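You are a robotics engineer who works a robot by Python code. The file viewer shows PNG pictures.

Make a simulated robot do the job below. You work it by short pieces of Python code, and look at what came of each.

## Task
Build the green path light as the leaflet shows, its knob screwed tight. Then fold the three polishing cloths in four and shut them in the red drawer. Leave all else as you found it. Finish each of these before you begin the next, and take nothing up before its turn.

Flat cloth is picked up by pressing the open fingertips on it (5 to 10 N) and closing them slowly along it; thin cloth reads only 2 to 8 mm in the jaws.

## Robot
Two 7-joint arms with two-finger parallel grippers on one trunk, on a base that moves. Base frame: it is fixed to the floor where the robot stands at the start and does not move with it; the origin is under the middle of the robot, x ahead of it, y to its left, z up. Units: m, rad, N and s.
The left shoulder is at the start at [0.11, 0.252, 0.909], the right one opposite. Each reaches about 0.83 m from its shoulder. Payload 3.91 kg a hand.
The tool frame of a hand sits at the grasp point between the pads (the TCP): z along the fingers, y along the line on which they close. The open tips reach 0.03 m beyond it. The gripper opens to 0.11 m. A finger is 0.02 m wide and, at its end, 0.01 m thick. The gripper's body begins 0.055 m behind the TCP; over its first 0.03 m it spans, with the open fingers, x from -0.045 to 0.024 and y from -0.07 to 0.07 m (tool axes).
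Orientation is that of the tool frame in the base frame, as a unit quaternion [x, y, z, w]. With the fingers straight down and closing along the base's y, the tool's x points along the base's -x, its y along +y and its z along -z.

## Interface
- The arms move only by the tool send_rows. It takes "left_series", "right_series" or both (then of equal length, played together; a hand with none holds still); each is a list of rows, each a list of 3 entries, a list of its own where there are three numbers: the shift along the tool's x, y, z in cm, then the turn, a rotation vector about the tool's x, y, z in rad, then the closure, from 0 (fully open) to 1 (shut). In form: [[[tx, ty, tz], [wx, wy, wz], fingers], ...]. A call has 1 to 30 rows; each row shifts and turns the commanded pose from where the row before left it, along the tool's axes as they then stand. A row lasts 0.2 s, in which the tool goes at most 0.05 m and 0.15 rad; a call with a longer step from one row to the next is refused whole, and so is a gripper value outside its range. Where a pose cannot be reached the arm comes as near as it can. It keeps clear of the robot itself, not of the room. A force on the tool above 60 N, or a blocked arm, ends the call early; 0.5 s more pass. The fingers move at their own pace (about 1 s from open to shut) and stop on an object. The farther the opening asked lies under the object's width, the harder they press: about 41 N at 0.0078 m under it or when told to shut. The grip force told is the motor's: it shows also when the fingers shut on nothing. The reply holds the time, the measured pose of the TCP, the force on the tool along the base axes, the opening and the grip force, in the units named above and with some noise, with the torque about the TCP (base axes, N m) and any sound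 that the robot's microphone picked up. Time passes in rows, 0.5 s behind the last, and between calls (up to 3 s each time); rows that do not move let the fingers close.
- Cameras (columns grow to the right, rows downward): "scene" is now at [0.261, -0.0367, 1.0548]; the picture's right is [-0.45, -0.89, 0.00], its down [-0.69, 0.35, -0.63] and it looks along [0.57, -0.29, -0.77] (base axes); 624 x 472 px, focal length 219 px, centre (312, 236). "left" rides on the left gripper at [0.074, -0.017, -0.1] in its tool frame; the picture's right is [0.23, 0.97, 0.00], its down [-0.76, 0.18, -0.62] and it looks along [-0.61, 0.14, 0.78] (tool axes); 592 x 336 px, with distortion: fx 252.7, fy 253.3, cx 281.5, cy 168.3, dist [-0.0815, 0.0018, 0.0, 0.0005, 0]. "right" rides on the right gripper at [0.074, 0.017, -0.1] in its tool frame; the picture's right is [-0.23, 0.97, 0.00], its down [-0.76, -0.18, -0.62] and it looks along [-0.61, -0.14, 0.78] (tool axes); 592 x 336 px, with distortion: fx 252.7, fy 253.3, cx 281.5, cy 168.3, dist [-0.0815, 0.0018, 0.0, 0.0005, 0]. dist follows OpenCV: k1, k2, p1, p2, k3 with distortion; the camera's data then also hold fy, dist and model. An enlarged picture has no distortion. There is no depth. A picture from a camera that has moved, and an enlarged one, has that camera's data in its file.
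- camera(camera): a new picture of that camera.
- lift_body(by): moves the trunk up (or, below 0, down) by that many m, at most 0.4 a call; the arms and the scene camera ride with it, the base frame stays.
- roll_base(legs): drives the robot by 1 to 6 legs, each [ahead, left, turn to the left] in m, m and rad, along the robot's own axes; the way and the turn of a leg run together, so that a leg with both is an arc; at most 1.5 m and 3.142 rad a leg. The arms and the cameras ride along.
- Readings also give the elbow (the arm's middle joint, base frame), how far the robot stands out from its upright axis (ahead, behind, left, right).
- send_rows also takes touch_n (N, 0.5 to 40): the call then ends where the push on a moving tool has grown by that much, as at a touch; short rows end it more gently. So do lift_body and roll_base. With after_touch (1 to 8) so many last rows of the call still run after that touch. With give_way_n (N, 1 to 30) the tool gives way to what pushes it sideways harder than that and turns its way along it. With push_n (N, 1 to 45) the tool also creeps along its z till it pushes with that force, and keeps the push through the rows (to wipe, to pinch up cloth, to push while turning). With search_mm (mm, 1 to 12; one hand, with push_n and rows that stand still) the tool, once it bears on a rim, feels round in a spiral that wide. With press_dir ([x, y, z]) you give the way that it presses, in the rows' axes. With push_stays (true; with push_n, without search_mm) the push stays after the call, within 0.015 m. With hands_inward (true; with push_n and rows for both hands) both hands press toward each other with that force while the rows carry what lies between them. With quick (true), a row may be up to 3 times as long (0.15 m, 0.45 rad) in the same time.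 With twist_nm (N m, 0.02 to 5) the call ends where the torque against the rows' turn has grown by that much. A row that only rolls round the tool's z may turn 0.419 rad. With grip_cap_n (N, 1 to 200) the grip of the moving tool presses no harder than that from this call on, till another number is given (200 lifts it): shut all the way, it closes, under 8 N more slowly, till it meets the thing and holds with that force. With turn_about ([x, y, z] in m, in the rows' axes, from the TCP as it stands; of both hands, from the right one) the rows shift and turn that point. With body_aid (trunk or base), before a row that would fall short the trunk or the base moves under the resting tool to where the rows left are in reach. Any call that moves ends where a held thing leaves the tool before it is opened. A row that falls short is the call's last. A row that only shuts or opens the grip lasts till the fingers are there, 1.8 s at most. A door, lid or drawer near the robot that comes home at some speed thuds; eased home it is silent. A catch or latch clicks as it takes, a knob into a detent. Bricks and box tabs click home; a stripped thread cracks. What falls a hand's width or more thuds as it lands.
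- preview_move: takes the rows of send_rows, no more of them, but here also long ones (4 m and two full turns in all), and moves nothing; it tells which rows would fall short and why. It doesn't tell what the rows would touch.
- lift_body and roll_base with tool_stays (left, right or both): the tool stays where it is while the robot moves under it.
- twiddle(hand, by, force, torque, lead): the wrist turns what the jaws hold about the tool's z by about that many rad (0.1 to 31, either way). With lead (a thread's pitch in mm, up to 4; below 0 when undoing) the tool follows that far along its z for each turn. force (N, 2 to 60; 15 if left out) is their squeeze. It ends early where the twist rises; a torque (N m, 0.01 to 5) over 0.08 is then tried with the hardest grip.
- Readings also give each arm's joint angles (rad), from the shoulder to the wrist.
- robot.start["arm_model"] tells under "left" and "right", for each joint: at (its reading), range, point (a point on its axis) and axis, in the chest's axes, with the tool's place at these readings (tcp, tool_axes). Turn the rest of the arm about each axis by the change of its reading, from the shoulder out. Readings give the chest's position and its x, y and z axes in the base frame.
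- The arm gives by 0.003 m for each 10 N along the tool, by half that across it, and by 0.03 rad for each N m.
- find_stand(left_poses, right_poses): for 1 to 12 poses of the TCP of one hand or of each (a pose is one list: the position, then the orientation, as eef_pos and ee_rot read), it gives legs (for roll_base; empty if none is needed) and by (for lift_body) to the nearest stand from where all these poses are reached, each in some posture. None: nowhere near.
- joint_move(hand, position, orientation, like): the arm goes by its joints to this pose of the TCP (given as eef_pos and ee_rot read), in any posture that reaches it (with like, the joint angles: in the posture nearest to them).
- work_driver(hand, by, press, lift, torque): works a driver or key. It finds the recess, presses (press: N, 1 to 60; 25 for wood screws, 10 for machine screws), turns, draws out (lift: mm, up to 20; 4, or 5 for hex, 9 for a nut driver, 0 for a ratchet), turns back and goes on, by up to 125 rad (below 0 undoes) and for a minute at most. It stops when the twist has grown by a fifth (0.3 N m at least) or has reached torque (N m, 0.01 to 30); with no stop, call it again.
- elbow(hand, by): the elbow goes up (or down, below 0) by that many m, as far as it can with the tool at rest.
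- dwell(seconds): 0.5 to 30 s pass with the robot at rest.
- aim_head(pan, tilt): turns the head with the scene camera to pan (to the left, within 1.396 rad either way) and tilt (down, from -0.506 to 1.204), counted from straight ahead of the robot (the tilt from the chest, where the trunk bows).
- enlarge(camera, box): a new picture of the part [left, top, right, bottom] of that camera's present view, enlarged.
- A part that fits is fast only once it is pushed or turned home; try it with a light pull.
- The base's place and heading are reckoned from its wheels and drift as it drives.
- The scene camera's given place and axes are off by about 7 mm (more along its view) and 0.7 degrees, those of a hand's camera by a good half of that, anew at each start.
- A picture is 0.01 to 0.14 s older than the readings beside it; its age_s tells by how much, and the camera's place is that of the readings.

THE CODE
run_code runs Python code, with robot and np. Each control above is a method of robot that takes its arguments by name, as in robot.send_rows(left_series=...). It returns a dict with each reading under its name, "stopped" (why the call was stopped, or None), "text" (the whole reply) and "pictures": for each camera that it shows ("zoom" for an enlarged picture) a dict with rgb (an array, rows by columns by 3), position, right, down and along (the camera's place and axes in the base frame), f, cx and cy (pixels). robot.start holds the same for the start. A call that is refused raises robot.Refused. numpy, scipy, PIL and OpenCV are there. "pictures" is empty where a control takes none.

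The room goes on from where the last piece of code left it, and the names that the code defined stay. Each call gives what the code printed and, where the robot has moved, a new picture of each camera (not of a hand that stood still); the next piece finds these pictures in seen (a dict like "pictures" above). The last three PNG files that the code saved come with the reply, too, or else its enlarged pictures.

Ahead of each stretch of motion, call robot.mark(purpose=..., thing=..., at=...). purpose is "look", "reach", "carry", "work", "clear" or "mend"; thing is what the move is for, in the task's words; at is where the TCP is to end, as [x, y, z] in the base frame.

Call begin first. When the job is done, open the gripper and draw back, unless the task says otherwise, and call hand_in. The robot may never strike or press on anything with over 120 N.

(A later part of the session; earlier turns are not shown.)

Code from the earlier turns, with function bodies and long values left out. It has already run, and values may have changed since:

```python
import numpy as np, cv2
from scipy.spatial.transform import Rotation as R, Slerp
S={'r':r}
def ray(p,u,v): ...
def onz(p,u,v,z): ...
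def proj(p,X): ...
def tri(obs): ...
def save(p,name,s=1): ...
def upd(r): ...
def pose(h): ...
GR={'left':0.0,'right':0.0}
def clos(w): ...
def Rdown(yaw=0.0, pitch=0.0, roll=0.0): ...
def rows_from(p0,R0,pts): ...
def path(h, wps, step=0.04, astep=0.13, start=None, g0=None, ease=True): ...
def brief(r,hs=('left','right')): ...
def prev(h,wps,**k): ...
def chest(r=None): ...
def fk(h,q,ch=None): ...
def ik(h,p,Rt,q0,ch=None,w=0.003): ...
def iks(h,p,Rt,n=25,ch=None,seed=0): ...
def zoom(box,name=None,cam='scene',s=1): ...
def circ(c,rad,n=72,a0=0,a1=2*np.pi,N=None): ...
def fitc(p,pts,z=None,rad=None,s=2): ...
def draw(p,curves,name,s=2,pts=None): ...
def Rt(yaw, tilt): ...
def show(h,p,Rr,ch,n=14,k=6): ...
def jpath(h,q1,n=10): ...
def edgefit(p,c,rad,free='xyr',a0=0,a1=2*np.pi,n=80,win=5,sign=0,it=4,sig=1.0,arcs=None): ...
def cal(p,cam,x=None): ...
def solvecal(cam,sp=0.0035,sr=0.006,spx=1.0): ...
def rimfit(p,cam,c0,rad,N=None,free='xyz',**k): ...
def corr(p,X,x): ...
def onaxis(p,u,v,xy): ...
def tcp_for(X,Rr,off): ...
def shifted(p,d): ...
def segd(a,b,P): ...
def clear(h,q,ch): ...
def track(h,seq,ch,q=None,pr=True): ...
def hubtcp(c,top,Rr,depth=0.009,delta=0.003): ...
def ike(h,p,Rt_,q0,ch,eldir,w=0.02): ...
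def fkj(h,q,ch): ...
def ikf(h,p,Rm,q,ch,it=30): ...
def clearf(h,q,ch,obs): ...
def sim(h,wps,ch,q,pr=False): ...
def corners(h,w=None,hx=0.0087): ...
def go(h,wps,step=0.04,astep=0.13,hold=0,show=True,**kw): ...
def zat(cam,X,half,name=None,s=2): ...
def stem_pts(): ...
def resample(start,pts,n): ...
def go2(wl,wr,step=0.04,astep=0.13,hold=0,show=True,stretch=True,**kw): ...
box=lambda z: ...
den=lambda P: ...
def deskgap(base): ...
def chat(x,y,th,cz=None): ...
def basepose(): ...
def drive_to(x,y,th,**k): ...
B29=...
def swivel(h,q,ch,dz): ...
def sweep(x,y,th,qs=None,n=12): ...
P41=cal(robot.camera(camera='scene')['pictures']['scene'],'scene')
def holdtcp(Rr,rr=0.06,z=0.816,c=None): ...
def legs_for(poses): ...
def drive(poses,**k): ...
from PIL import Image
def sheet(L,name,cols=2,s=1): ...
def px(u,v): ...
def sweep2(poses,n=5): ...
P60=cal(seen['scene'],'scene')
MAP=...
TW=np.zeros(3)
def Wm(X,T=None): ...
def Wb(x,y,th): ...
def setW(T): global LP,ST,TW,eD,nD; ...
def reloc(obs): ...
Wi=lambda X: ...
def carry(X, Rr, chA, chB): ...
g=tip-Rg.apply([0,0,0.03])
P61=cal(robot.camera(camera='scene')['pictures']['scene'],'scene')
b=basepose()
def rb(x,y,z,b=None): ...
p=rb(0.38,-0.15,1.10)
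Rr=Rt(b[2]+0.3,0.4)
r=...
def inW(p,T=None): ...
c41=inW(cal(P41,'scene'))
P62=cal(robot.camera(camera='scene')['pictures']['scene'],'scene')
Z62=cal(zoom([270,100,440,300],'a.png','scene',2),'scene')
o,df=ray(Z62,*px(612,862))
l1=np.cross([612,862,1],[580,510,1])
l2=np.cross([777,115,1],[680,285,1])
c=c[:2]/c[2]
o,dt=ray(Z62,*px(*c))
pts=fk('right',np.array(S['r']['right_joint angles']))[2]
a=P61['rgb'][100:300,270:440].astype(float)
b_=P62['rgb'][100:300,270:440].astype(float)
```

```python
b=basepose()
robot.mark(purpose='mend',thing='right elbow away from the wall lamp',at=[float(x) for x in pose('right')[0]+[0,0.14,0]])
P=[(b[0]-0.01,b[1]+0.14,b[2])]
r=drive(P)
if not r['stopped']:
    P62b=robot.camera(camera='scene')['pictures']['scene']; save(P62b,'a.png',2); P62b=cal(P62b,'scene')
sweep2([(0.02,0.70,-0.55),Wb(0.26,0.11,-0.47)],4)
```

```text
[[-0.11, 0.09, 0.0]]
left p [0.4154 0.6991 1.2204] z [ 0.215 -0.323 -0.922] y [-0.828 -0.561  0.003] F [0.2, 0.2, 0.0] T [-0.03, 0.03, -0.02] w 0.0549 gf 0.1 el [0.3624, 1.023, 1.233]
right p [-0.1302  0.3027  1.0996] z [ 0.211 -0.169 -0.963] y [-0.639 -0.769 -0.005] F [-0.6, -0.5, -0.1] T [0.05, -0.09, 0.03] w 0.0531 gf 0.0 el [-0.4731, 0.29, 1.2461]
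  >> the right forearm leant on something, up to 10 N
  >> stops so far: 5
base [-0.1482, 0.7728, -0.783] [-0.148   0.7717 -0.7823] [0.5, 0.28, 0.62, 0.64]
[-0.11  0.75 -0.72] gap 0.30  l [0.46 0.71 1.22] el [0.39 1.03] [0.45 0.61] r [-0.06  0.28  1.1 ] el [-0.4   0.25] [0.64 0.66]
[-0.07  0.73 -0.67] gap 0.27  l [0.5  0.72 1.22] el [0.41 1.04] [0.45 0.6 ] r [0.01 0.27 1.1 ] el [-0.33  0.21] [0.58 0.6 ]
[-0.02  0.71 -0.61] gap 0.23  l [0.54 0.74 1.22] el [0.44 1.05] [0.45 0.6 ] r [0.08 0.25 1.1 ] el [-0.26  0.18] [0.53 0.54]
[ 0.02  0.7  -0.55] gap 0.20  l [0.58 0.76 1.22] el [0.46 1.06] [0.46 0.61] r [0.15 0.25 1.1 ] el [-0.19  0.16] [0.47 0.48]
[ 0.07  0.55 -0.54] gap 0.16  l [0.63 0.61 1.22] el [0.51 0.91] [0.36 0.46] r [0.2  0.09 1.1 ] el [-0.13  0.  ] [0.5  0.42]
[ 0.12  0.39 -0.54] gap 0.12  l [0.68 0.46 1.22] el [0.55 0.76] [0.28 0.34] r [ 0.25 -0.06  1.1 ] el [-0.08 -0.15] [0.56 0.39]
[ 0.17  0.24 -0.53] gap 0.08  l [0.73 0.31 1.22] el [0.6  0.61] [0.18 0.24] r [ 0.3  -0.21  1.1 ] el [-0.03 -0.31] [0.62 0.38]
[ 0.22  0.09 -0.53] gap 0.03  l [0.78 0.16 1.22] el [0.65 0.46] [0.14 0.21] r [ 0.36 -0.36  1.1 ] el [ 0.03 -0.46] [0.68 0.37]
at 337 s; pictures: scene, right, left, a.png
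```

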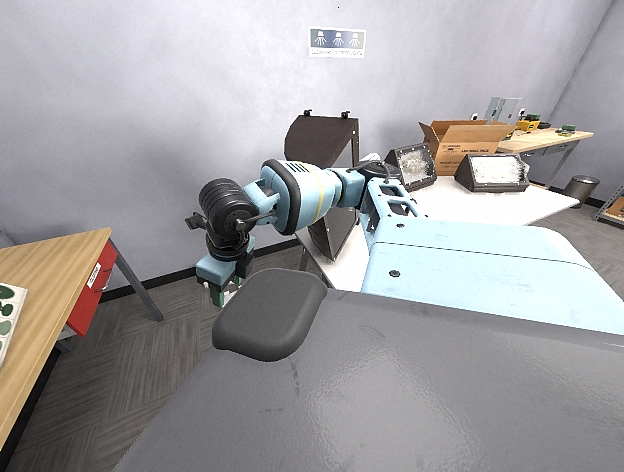

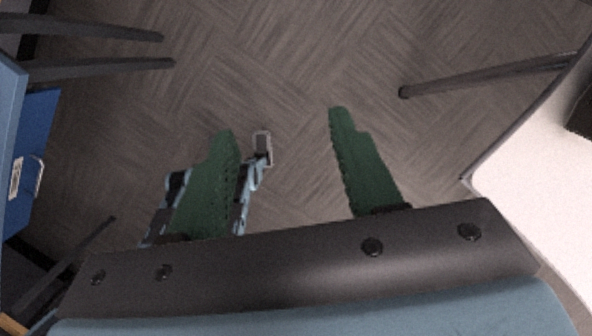

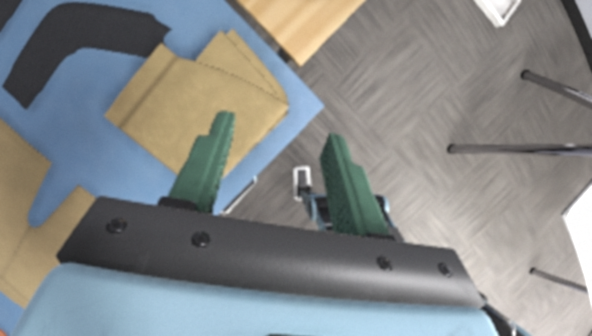

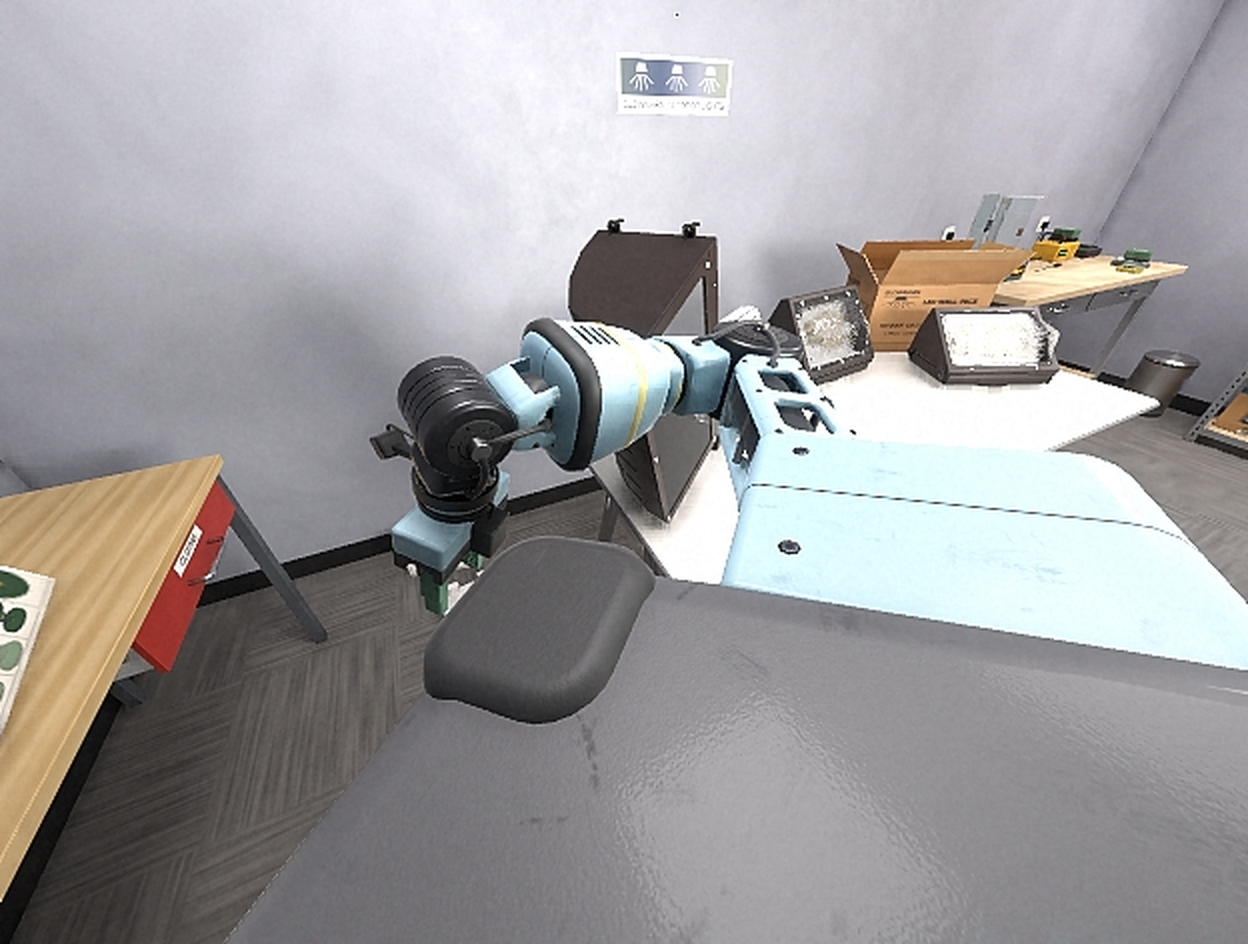

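```python
b=basepose()
p=rb(0.38,-0.15,1.10); Rr=Rt(b[2]+0.3,0.4)
robot.mark(purpose='reach',thing='teal polishing cloth',at=[float(x) for x in g])
r=go('right',[(p,Rr,0.5)])
if not r['bad']:
    r=upd(robot.aim_head(pan=0.15,tilt=0.62))
    P=[(0.02,0.66,-0.6),Wb(0.255,0.11,-0.47)]
    sweep2(P,3)
    r=drive(P)
```

```text
right p [0.0155 0.398  1.1006] z [ 0.345 -0.182 -0.921] y [-0.466 -0.885  0.001] F [-0.5, -0.1, -0.1] T [0.01, -0.06, 0.02] w 0.0561 gf 0.1 el [-0.2961, 0.2529, 1.2312]
  >> right joints allow a turn about the tool's z of: [1.92, -4.189]
  >> stops so far: 5
[-0.09  0.73 -0.72] gap 0.29  l [0.47 0.69 1.22] el [0.4  1.01] [0.43 0.59] r [0.09 0.37 1.1 ] el [-0.21  0.2 ] [0.51 0.58]
[-0.04  0.69 -0.66] gap 0.24  l [0.53 0.69 1.22] el [0.44 1.  ] [0.42 0.57] r [0.17 0.34 1.1 ] el [-0.12  0.16] [0.45 0.51]
[ 0.02  0.66 -0.6 ] gap 0.19  l [0.59 0.69 1.22] el [0.48 1.  ] [0.41 0.55] r [0.25 0.32 1.1 ] el [-0.03  0.12] [0.38 0.43]
[ 0.08  0.47 -0.58] gap 0.15  l [0.65 0.51 1.22] el [0.53 0.82] [0.31 0.38] r [0.32 0.13 1.1 ] el [ 0.04 -0.07] [0.41 0.33]
[ 0.14  0.28 -0.55] gap 0.09  l [0.71 0.34 1.22] el [0.58 0.64] [0.21 0.25] r [ 0.39 -0.05  1.1 ] el [ 0.12 -0.26] [0.5  0.29]
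[ 0.21  0.09 -0.53] gap 0.04  l [0.78 0.16 1.22] el [0.64 0.46] [0.14 0.21] r [ 0.47 -0.23  1.1 ] el [ 0.2  -0.45] [0.63 0.26]
[[0.2, 0.02, 0.18], [0.47, -0.38, 0.07]]
left p [0.7754 0.1554 1.2201] z [ 0.286 -0.261 -0.922] y [-0.671 -0.742  0.002] F [-0.3, 0.3, 0.0] T [-0.04, -0.04, -0.01] w 0.0549 gf 0.1 el [0.6459, 0.456, 1.2342]
right p [ 0.4596 -0.2333  1.1007] z [ 0.376 -0.093 -0.922] y [-0.241 -0.971  0.   ] F [-0.6, 0.2, 0.0] T [-0.03, -0.08, 0.0] w 0.0561 gf 0.1 el [0.191, -0.4502, 1.231]
  >> stops so far: 5
base [0.2131, 0.0895, -0.542] [ 0.2107  0.0911 -0.5406] [0.5, 0.28, 0.62, 0.54]
at 346 s; pictures: scene, right, left
```

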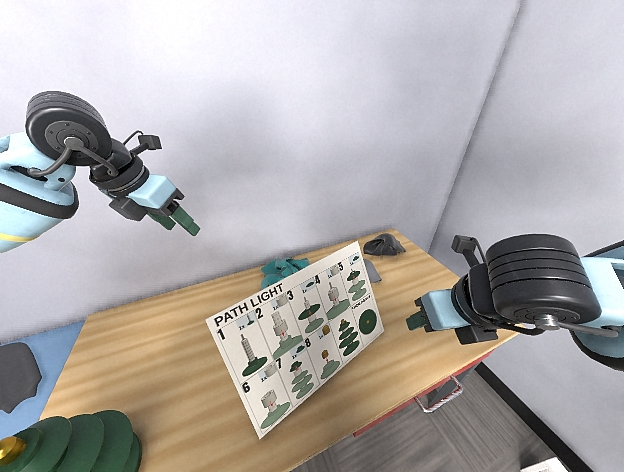

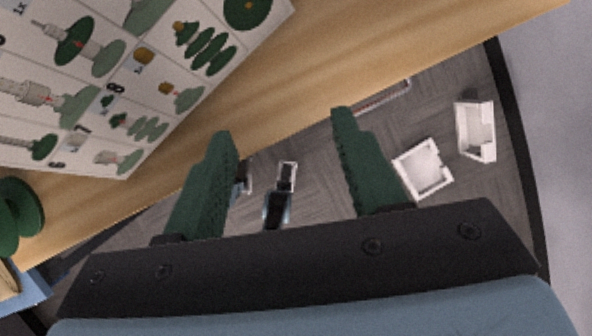

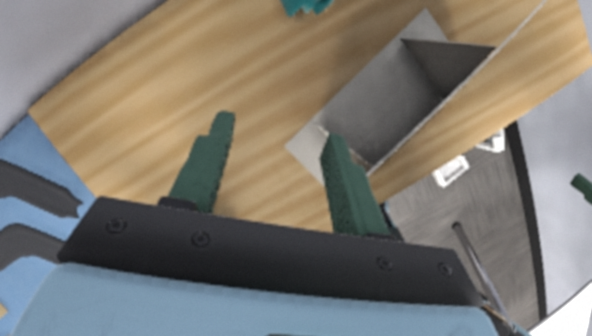

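```python
P63=cal(seen['scene'],'scene'); R63=cal(seen['right'],'right'); L63=cal(seen['left'],'left')
draw(P63,[],'a.png',2,pts=[Wm(v) for v in MAP.values()]+[Wm([0.98,0.117,0.815])])
Z63=zat('scene',Wm([1.0,0.03,0.82]),26,'b.png')
Z63b=zat('scene',Wm([1.0,-0.4,0.82]),26,'c.png')
```

```text
at 346 s; pictures: a.png, b.png, c.png
```

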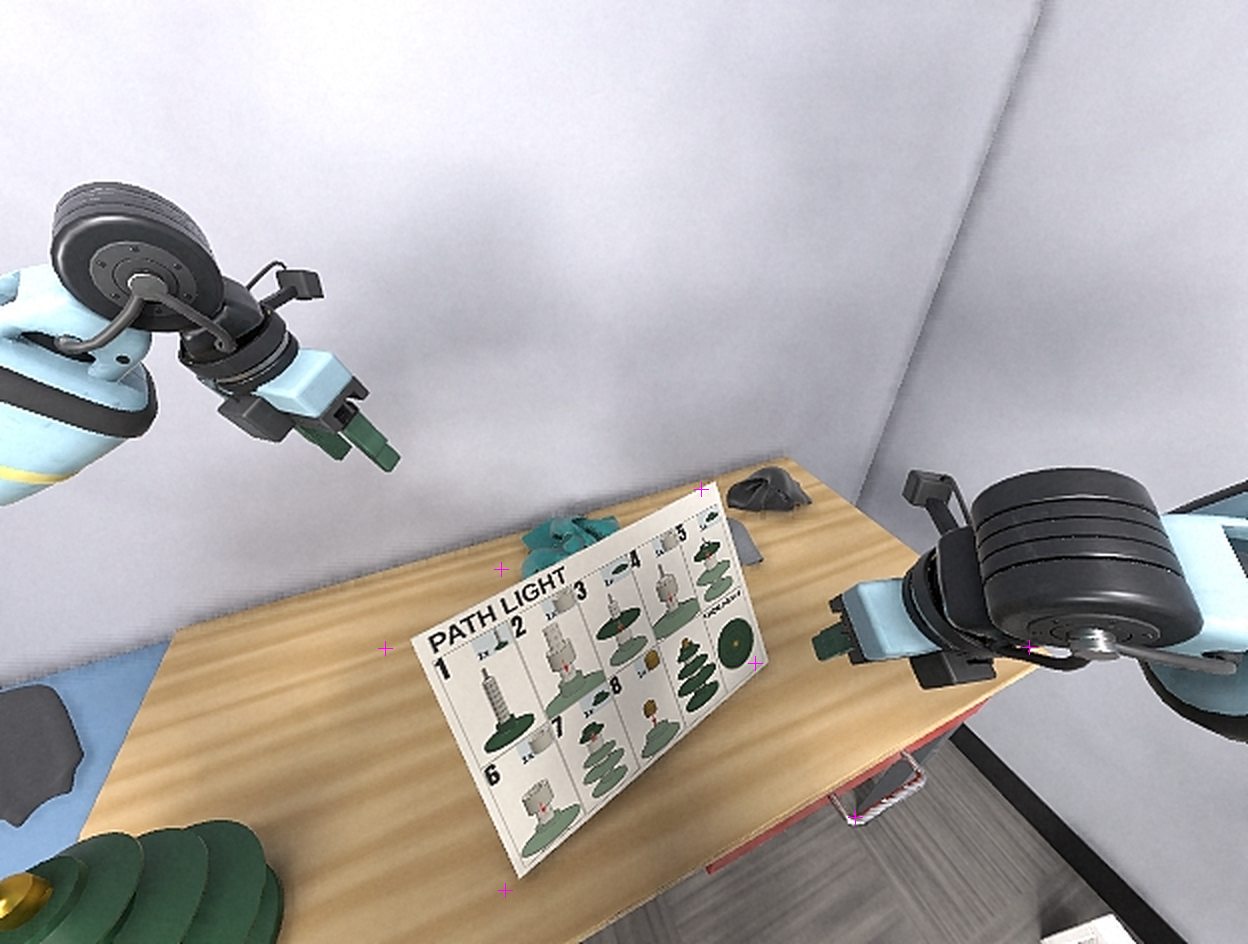

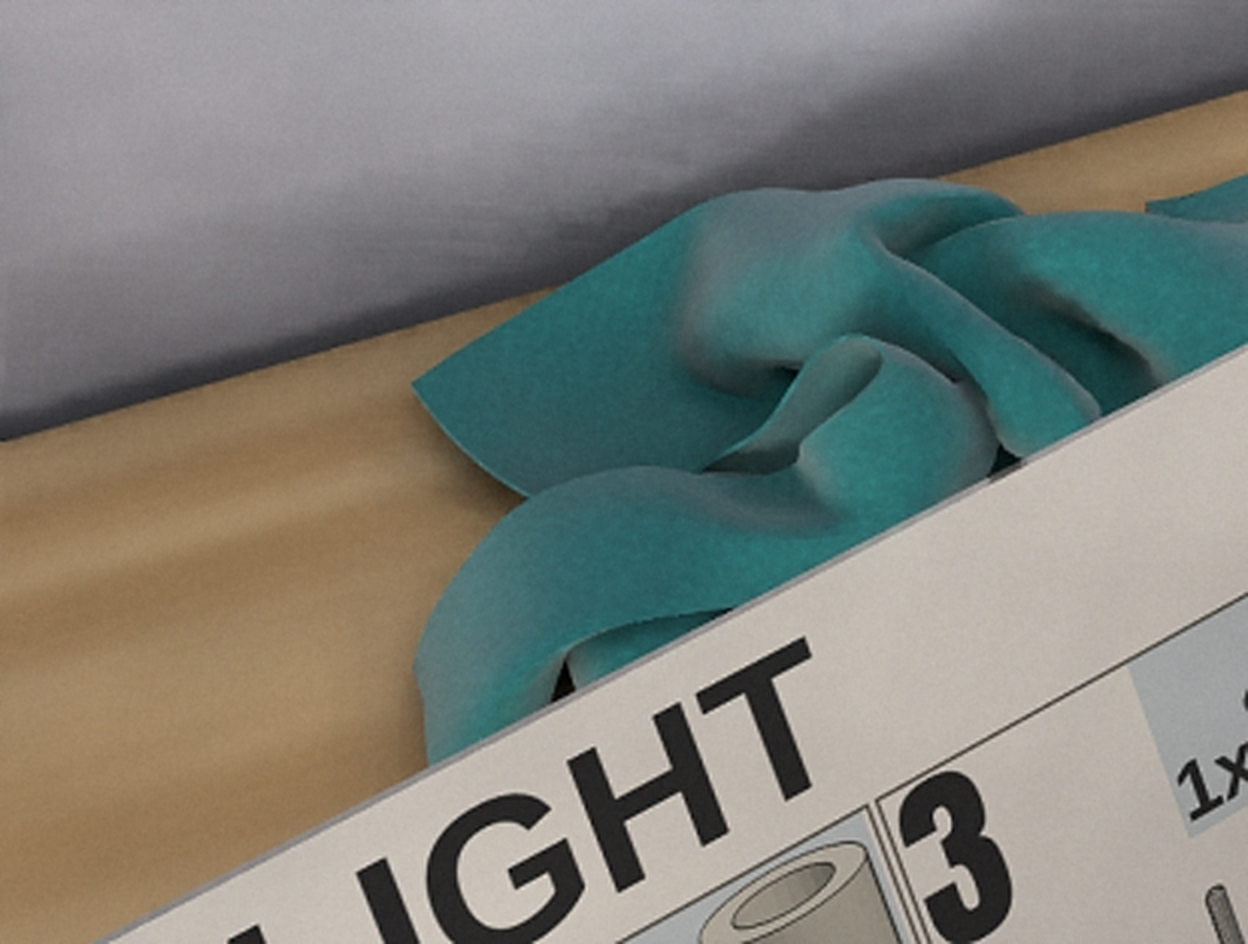

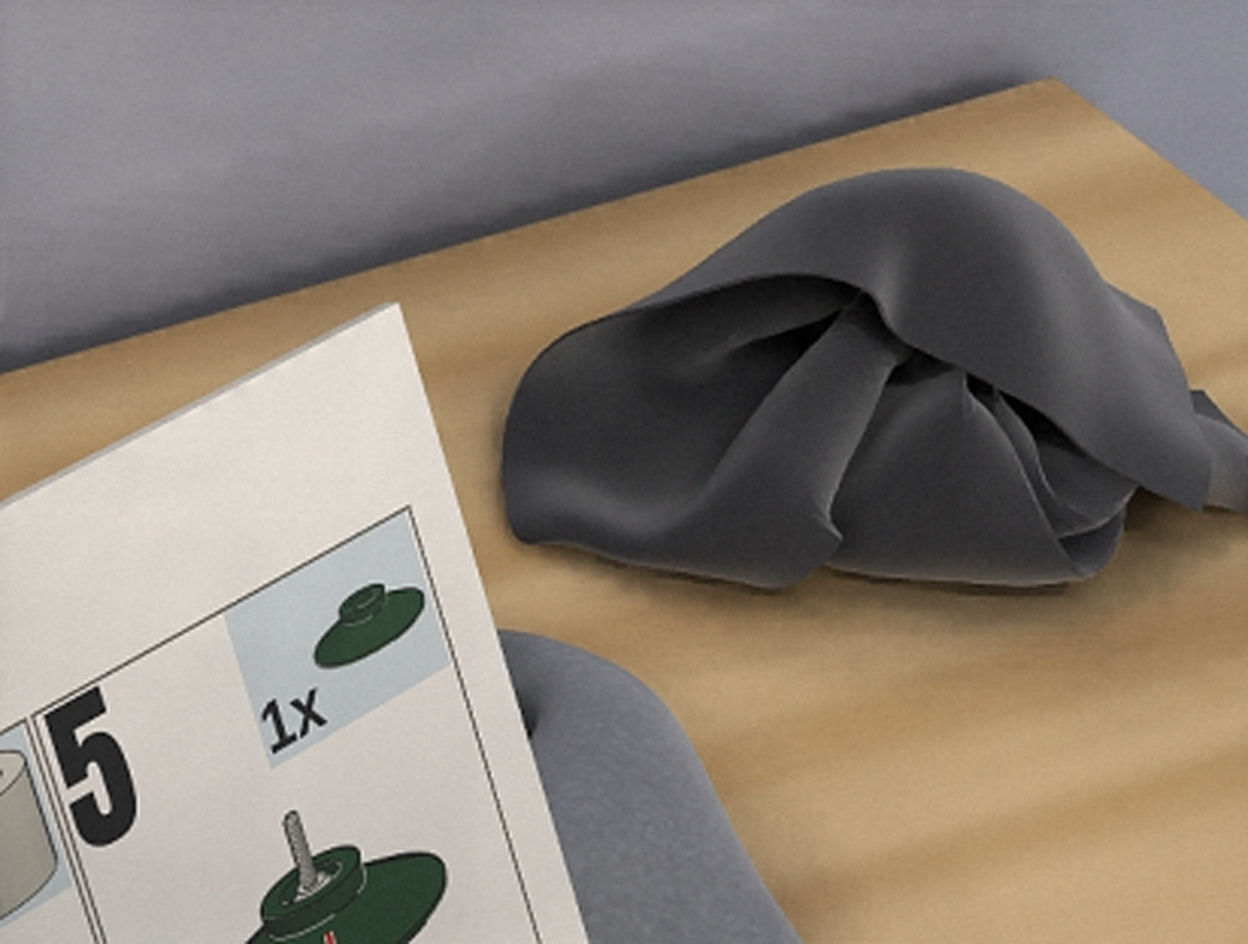

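```python
reloc([(P63,'lBL',px(521,879)),(P63,'lTL',px(410,639)),(Z63b,'lTR',px(400,303)),(P63,'lBR',px(769,663)),(R63,'lBL',(128,179)),(R63,'lBR',(296,10))])
MAP['BR']=tuple(Wi(onz(Z63b,*px(1055,79),0.8))); MAP['BL']=tuple(Wi(onz(P63,*px(175,629),0.8))); print(MAP['BR'],MAP['BL'],Wi(onz(L63,28,112,0.8)))
b=basepose(); print('base map',Wi([b[0],b[1],0]),b[2]-TW[2])
print('far corner',tri([(Z63,*px(412,385)),(inW(B29),*px(680,20))]), 'near',tri([(Z63,*px(413,668)),(inW(B29),*px(755,260))]))
Rg=Rt(-0.64+TW[2],0.4); tip=Wm([0.972,0.106,0.803]); g=tip-Rg.apply([0,0,0.03]); print(g)
wps=[(g+[-0.045,0.04,0.14],Rg,.5)]
q2,o=sim('left',wps+[(g,Rg,.5)],chest(),S['r']['left_joint angles'],pr=True)
x=prev('left',wps)
```

```text
T [-0.0474 -0.0111 -0.08  ] res mm [-2.  1. -3. -1.  2.  8. -2. -1.  3. -3.  2. -3.]
(np.float64(1.157639868369316), np.float64(-0.5932192134673638), np.float64(0.8)) (np.float64(1.0219857755659971), np.float64(0.6800883597810935), np.float64(0.8)) [1.0355 0.6779 0.8   ]
base map [0.2491 0.1225 0.    ] -0.4605924988835641
far corner (array([1.0084, 0.0034, 0.813 ]), [0.0019, 0.0019]) near (array([0.941 , 0.0181, 0.7961]), [0.0017, 0.0017])
[0.9212 0.0246 0.8306]
[0.792 0.14  1.179] e 0.000 mg 0.31 stem 0.129 leaf 0.174 [ 1.44  1.07 -0.87  1.93 -1.78  1.69  0.55] el [0.65 0.45 1.22]
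[0.809 0.125 1.137] e 0.000 mg 0.40 stem 0.116 leaf 0.142 [ 1.37  1.04 -0.91  1.88 -1.86  1.61  0.53] el [0.65 0.44 1.2 ]
[0.826 0.11  1.096] e 0.000 mg 0.49 stem 0.103 leaf 0.116 [ 1.32  1.   -0.95  1.81 -1.93  1.52  0.51] el [0.65 0.43 1.18]
[0.843 0.095 1.054] e 0.000 mg 0.57 stem 0.090 leaf 0.099 [ 1.27  0.94 -0.99  1.72 -2.    1.44  0.48] el [0.65 0.42 1.17]
[0.859 0.08  1.012] e 0.000 mg 0.65 stem 0.079 leaf 0.096 [ 1.23  0.87 -1.03  1.6  -2.05  1.35  0.44] el [0.65 0.4  1.15]
[0.876 0.065 0.971] e 0.000 mg 0.74 stem 0.071 leaf 0.093 [ 1.2   0.8  -1.05  1.46 -2.1   1.27  0.4 ] el [0.66 0.37 1.14]
[0.887 0.055 0.936] e 0.000 mg 0.74 stem 0.066 leaf 0.078 [ 1.18  0.73 -1.07  1.34 -2.12  1.19  0.35] el [0.65 0.36 1.12]
[0.899 0.045 0.901] e 0.000 mg 0.72 stem 0.067 leaf 0.065 [ 1.16  0.66 -1.09  1.2  -2.14  1.12  0.3 ] el [0.65 0.33 1.11]
[0.91  0.035 0.866] e 0.000 mg 0.72 stem 0.075 leaf 0.050 [ 1.15  0.57 -1.1   1.02 -2.14  1.03  0.22] el [0.65 0.31 1.1 ]
[0.921 0.025 0.831] e 0.000 mg 0.75 stem 0.094 leaf 0.028 [ 1.15  0.46 -1.1   0.79 -2.11  0.94  0.11] el [0.64 0.27 1.09]
every row is in reach
at 346 s; pictures: scene
```

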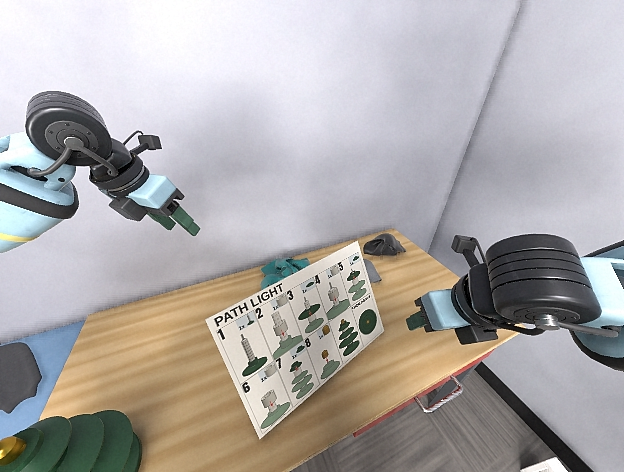

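```python
Rg=Rt(-0.70+TW[2],0.5); g=tip-Rg.apply([0,0,0.03])
wps=[(g+[-0.02,0.02,0.13],Rg,.5)]
q2,o=sim('left',wps+[(g,Rg,.5)],chest(),S['r']['left_joint angles']); print(np.round(o,3))
robot.mark(purpose='reach',thing='teal polishing cloth',at=[float(x) for x in g])
r=go('left',wps)
L64=cal(robot.camera(camera='left')['pictures']['left'],'left')
Z64=zat('left',tip+[0.03,-0.02,0],80,'a.png')
```

```text
[0.    0.32  0.06  0.041]
left p [0.8989 0.0462 0.9596] z [ 0.337 -0.338 -0.879] y [-0.705 -0.709  0.003] F [-0.2, 0.6, 0.1] T [-0.07, -0.02, -0.03] w 0.0549 gf 0.1 el [0.6539, 0.3599, 1.125]
  >> left joints allow a turn about the tool's z of: [3.316, -3.142]
  >> stops so far: 5
at 348 s; pictures: scene, left, a.png
```

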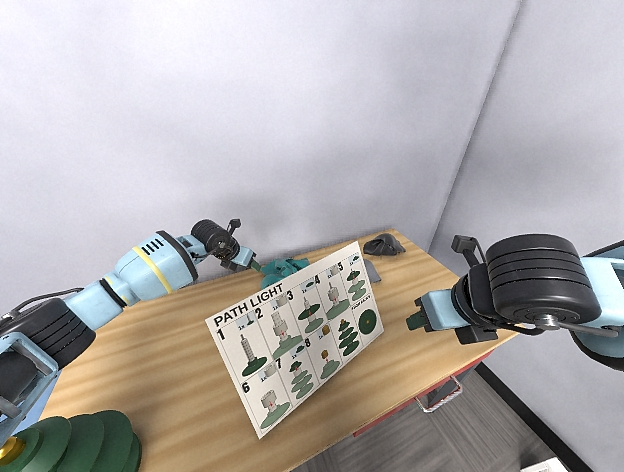

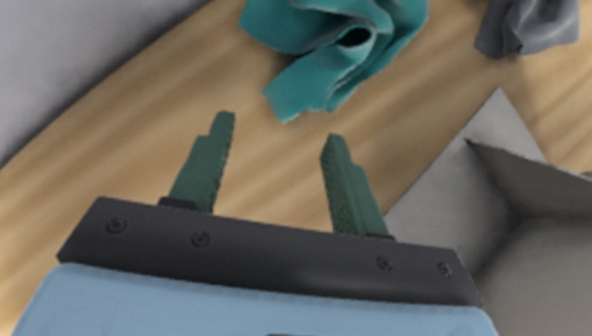

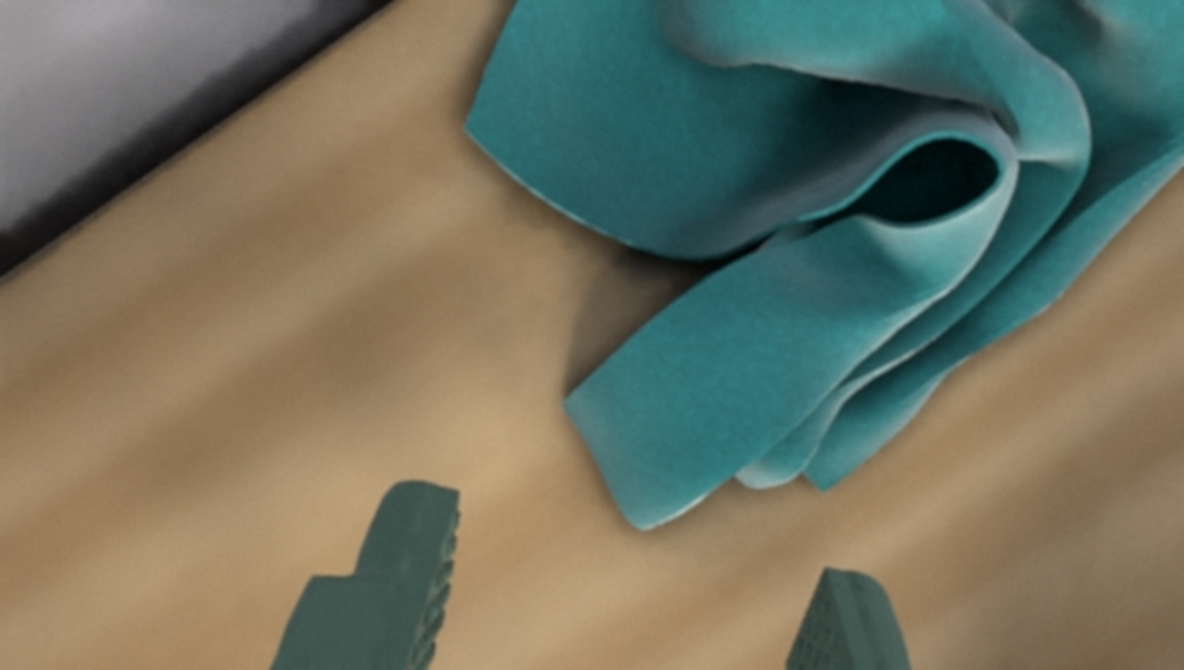

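```python
C1=onz(Z64,*px(565,403),0.802); print(C1,onz(Z64,*px(640,528),0.803),onz(Z64,*px(740,472),0.805))
print('edge top',tri([(Z64,*px(862,215)),(Z63,*px(800,458))]),'far',tri([(Z64,*px(465,128)),(Z63,*px(412,385))]),'loop',tri([(Z64,*px(975,142)),(Z63,*px(868,341))]))
for yaw,tilt in [(-0.55,0.5),(-0.6,0.5),(-0.6,0.6),(-0.7,0.5)]:
    Rg=Rt(yaw,tilt); yy=Rg.apply([0,1,0]); cpt=C1+yy*0.011; cpt[2]=0.801
    g=cpt-Rg.apply([-0.0087,0,0.03])
    q2,o=sim('left',[(g+[0,0,0.04],Rg,.55),(g,Rg,.55)],chest(),S['r']['left_joint angles']); print(yaw,tilt,g,np.round(o,3),q2.round(2))
```

```text
[0.9466 0.0174 0.802 ] [0.9067 0.0185 0.803 ] [ 0.9043 -0.0137  0.805 ]
edge top (array([ 0.9425, -0.0691,  0.823 ]), [0.0015, 0.0015]) far (array([1.0173, 0.0026, 0.8033]), [0.0015, 0.0015]) loop (array([ 0.94  , -0.0859,  0.8534]), [0.0015, 0.0015])
-0.55 0.5 [0.9351 0.0115 0.8315] [0.    0.573 0.067 0.015] [ 1.13  0.42 -1.07  0.77 -2.28  0.86  0.35]
-0.6 0.5 [0.9348 0.0121 0.8315] [0.    0.607 0.067 0.018] [ 1.13  0.42 -1.07  0.77 -2.25  0.85  0.27]
-0.6 0.6 [0.9323 0.0138 0.8307] [0.    0.518 0.062 0.027] [ 1.08  0.48 -1.06  0.89 -2.34  0.76  0.38]
-0.7 0.5 [0.9344 0.0133 0.8315] [0.    0.681 0.067 0.023] [ 1.13  0.43 -1.06  0.76 -2.16  0.83  0.12]
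at 348 s; pictures: none, as the robot has not moved
```

```python
q0=np.array(S['r']['left_joint angles'])
for dz in (0.0,0.04,0.08,0.12,-0.04):
  qs=swivel('left',q0,chest(),dz)
  for yaw,tilt in [(-0.62,0.5),(-0.62,0.65)]:
    Rg=Rt(yaw,tilt); yy=Rg.apply([0,1,0]); cpt=C1+yy*0.011; cpt[2]=0.801
    g=cpt-Rg.apply([-0.0087,0,0.03])
    q2,o=sim('left',[(g+[0,0,0.04],Rg,.55),(g,Rg,.55)],chest(),qs); pts=fkj('left',q2,chest())[2]; print(dz,yaw,tilt,np.round(o,3),q2.round(2),pts[3].round(2),pts[4].round(2),pts[5].round(2))
print(Wm(MAP['lTL']))
```

```text
0.0 -0.62 0.5 [0.    0.622 0.067 0.019] [ 1.13  0.43 -1.06  0.77 -2.23  0.84  0.24] [0.64 0.26 1.09] [0.72 0.21 1.05] [0.86 0.07 1.  ]
0.0 -0.62 0.65 [0.    0.487 0.056 0.033] [ 1.05  0.51 -1.06  0.94 -2.37  0.71  0.4 ] [0.63 0.29 1.07] [0.71 0.24 1.03] [0.84 0.08 0.98]
0.04 -0.62 0.5 [0.    0.732 0.097 0.028] [ 1.24  0.46 -1.38  0.77 -2.02  0.75  0.33] [0.65 0.26 1.11] [0.73 0.21 1.07] [0.86 0.07 1.  ]
0.04 -0.62 0.65 [0.    0.621 0.082 0.039] [ 1.18  0.55 -1.39  0.94 -2.23  0.61  0.55] [0.65 0.29 1.1 ] [0.72 0.24 1.06] [0.84 0.08 0.98]
0.08 -0.62 0.5 [0.    0.732 0.124 0.036] [ 1.35  0.46 -1.69  0.77 -1.81  0.65  0.38] [0.66 0.26 1.13] [0.74 0.21 1.09] [0.86 0.07 1.  ]
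0.08 -0.62 0.65 [0.    0.744 0.106 0.043] [ 1.33  0.55 -1.72  0.94 -2.1   0.5   0.69] [0.66 0.29 1.13] [0.73 0.23 1.08] [0.84 0.08 0.98]
0.12 -0.62 0.5 [0.    0.555 0.141 0.041] [ 1.45  0.44 -1.96  0.77 -1.6   0.55  0.41] [0.67 0.25 1.15] [0.74 0.2  1.11] [0.86 0.07 1.  ]
0.12 -0.62 0.65 [0.    0.532 0.131 0.046] [ 1.46  0.52 -2.03  0.94 -1.99  0.39  0.83] [0.67 0.27 1.16] [0.74 0.22 1.1 ] [0.84 0.08 0.98]
-0.04 -0.62 0.5 [0.    0.425 0.046 0.008] [ 1.04  0.36 -0.76  0.77 -2.43  0.92  0.14] [0.62 0.25 1.07] [0.71 0.2  1.03] [0.86 0.07 1.  ]
-0.04 -0.62 0.65 [0.    0.338 0.035 0.025] [ 0.93  0.42 -0.74  0.94 -2.52  0.8   0.24] [0.61 0.28 1.04] [0.69 0.23 1.01] [0.84 0.08 0.98]
[0.6413 0.1454 1.06  ]
at 348 s; pictures: none, as the robot has not moved
```

```python
r=upd(robot.elbow(hand='left',by=0.08)); brief(r,('left',))
Rg=Rt(-0.62,0.58); yy=Rg.apply([0,1,0]); cpt=C1+yy*0.011; cpt[2]=0.801
g=cpt-Rg.apply([-0.0087,0,0.03])
q2,o=sim('left',[(g+[0,0,0.04],Rg,.55),(g,Rg,.55)],chest(),S['r']['left_joint angles']); print(np.round(o,3))
r=go('left',[(g+[0,0,0.045],Rg,.55),(g+[0,0,0.012],Rg,.55,0.02)],grip_cap_n=200)
if not r['bad']:
    r=go('left',[(g+[0,0,-0.008],Rg,.55,0.004)],touch_n=3)
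Z65=zat('left',C1,70,'a.png')
```

```text
left p [0.8996 0.0459 0.9597] z [ 0.34  -0.339 -0.877] y [-0.704 -0.71   0.001] F [0.2, 0.3, 0.0] T [-0.03, 0.03, -0.04] w 0.0549 gf 0.0 el [0.6769, 0.3618, 1.2102]
  >> stops so far: 5
[0.    0.832 0.115 0.043]
left p [0.9327 0.0132 0.8428] z [ 0.445 -0.317 -0.838] y [-0.579 -0.815  0.001] F [-0.4, 0.4, 0.2] T [-0.04, -0.03, -0.02] w 0.0498 gf 0.0 el [0.6649, 0.282, 1.138]
  >> left joints allow a turn about the tool's z of: [3.665, -2.618]
  >> stops so far: 5
STOPPED: stopped in row 5 (left hand): the force on the tool changed by as much as was asked; the commanded pose now lies on the row's line, as far along as the tool got
left p [0.9325 0.0136 0.8345] z [ 0.443 -0.317 -0.839] y [-0.581 -0.814  0.001] F [0.0, 0.6, 1.0] T [-0.09, -0.02, -0.03] w 0.0498 gf 0.1 el [0.6631, 0.278, 1.1331]
  >> left joints allow a turn about the tool's z of: [3.665, -2.618]
  >> stops so far: 5
  >> stopped in row 5 (left hand): the force on the tool changed by as much as was asked; the commanded pose now lies on the row's line, as far along as the tool got
at 352 s; pictures: scene, left, a.png
```

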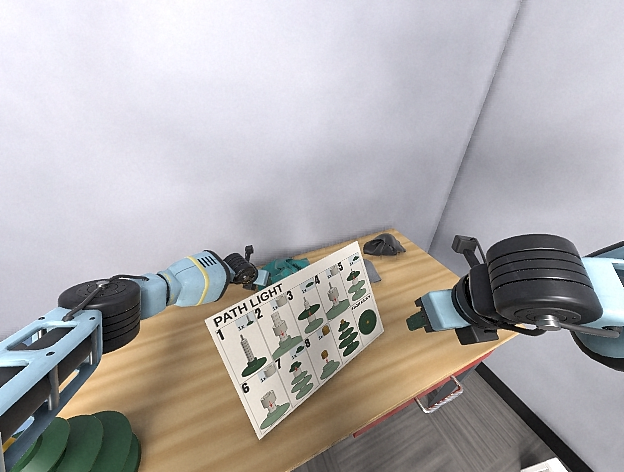

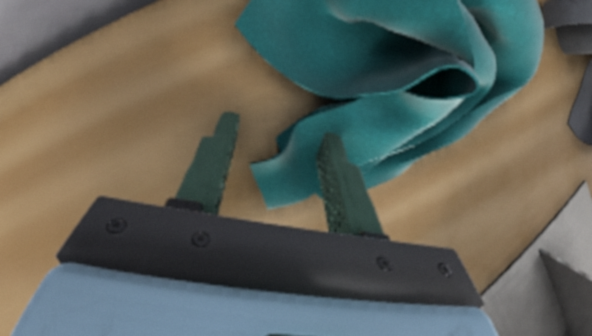

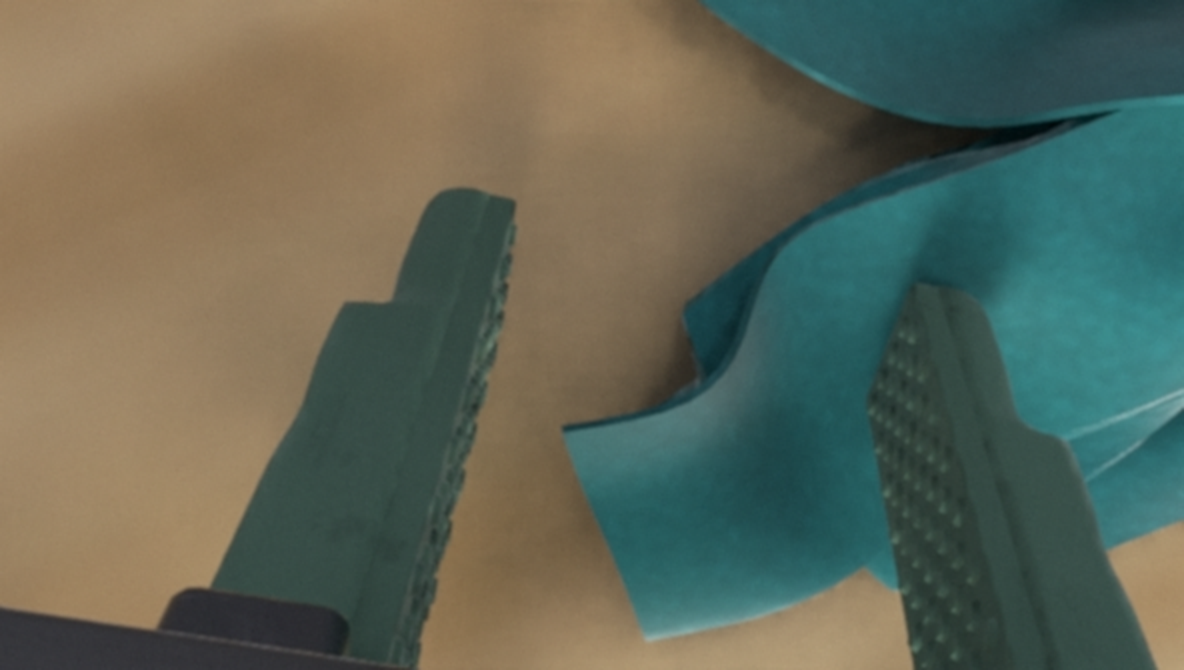

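```python
def pinch(h,push=6,n=6,**kw):
    p,Rr=pose(h); d=Rr.inv().apply([0,0,-1]); g0=GR[h]
    rows=[[[0,0,0],[0,0,0],float(g0)]]*2+[[[0,0,0],[0,0,0],float(g0+(1-g0)*(i+1)/n)] for i in range(n)]+[[[0,0,0],[0,0,0],1.0]]
    r=upd(robot.send_rows(**{h+'_series':rows},push_n=push,press_dir=[float(x) for x in d],**kw)); GR[h]=1.0; brief(r,(h,)); return r
robot.mark(purpose='work',thing='pinch up the teal polishing cloth',at=[float(x) for x in pose('left')[0]])
r=pinch('left',6,5)
p,Rr=pose('left')
robot.mark(purpose='carry',thing='teal polishing cloth',at=[float(x) for x in p+[-0.02,0.01,0.12]])
r=go('left',[(p+[0,0,0.02],Rr,1.0,0.02),(p+[-0.02,0.01,0.12],Rr,1.0,0.035)])
Z66=zat('left',pose('left')[0],90,'a.png')
Z66s=zat('scene',pose('left')[0]+[0,0,-0.05],45,'b.png')
```

```text
left p [0.9327 0.0139 0.8327] z [ 0.45  -0.321 -0.834] y [-0.585 -0.811 -0.004] F [-0.7, 1.0, 5.7] T [-0.07, -0.06, -0.02] w 0.0036 gf 40.7 el [0.6619, 0.278, 1.131]
  >> left joints allow a turn about the tool's z of: [3.665, -2.618]
  >> stops so far: 5
left p [0.9126 0.0246 0.9499] z [ 0.448 -0.32  -0.835] y [-0.583 -0.812 -0.002] F [0.0, 0.4, 0.0] T [-0.05, 0.01, -0.05] w 0.0027 gf 41.3 el [0.6779, 0.3419, 1.193]
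  >> left joints allow a turn about the tool's z of: [3.84, -2.443]
  >> stops so far: 5
at 362 s; pictures: scene, left, a.png, b.png
```

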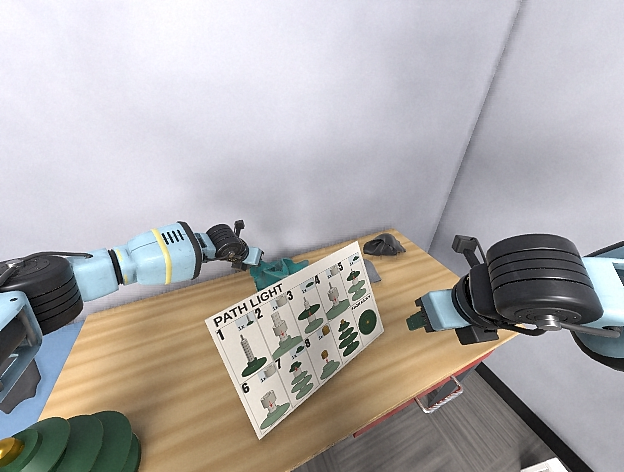

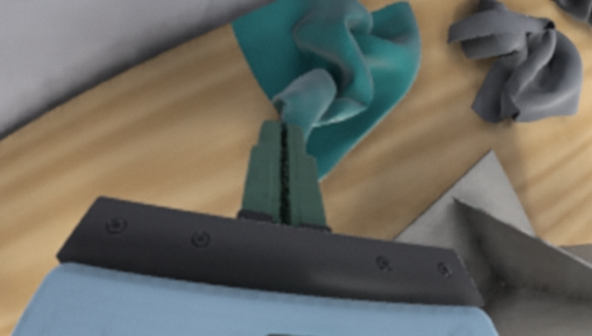

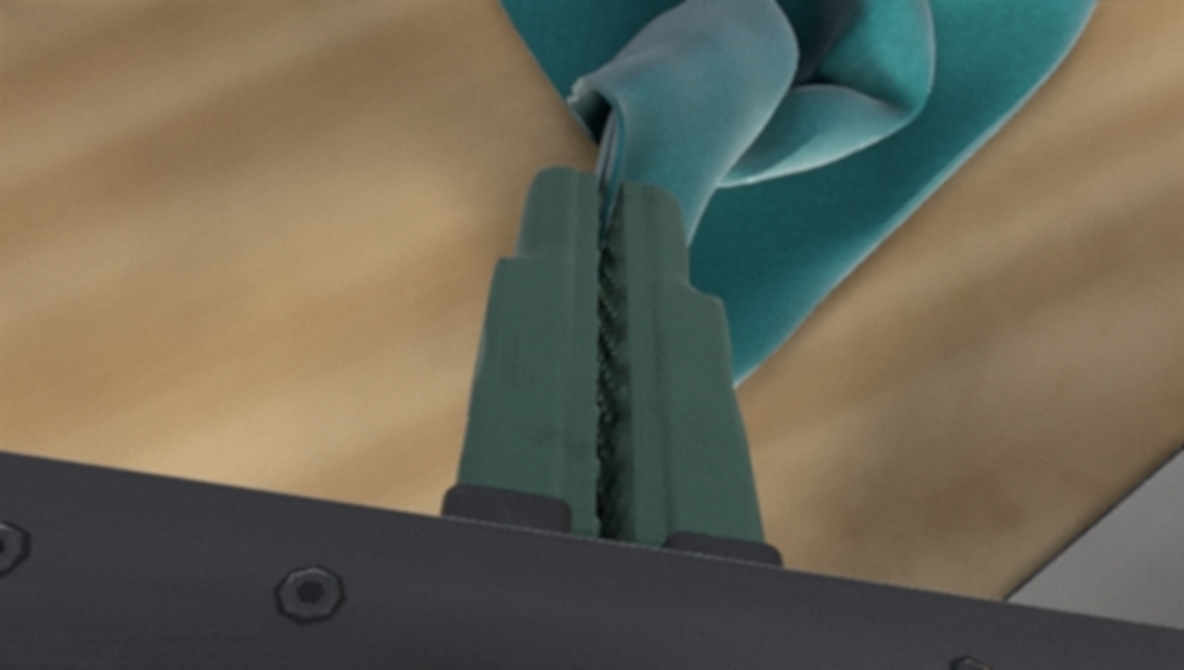

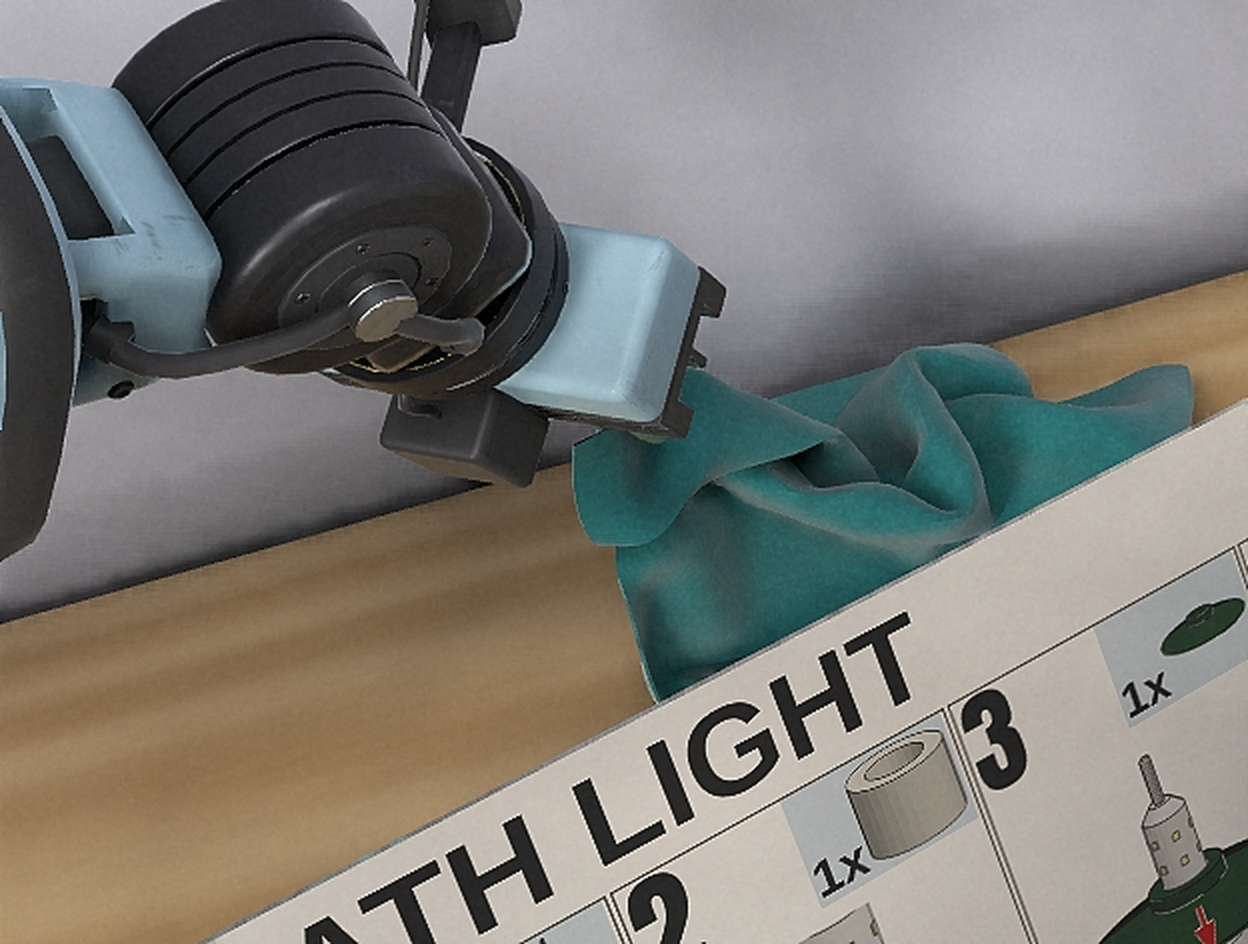

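```python
p,Rr=pose('left')
H1=np.array([0.86,-0.03,1.36]); RH1=Rt(-0.75,1.15)
wps=[(p+[-0.02,-0.02,0.15],Rt(-0.68,0.75),1.0),(H1,RH1,1.0)]
q2,o=sim('left',wps,chest(),S['r']['left_joint angles']); print(np.round(o,3),q2.round(2))
x=prev('left',wps)
if 'every row' in x['text']:
    robot.mark(purpose='carry',thing='teal polishing cloth',at=[float(x) for x in H1])
    r=go('left',wps,step=0.035,hold=2)
    Z67=zat('scene',H1+[0,0,-0.22],95,'a.png')
```

```text
[0.    0.769 0.136 0.104] [ 2.03  0.82 -1.41  1.67 -2.08  1.03  0.79]
every row is in reach
left p [ 0.862  -0.0307  1.3598] z [ 0.668 -0.617 -0.416] y [-0.677 -0.736  0.004] F [0.1, 0.3, -0.5] T [-0.03, 0.0, -0.03] w 0.0027 gf 40.8 el [0.6689, 0.3681, 1.3309]
  >> left joints allow a turn about the tool's z of: [4.189, -2.967]
  >> stops so far: 5
at 366 s; pictures: scene, left, a.png
```

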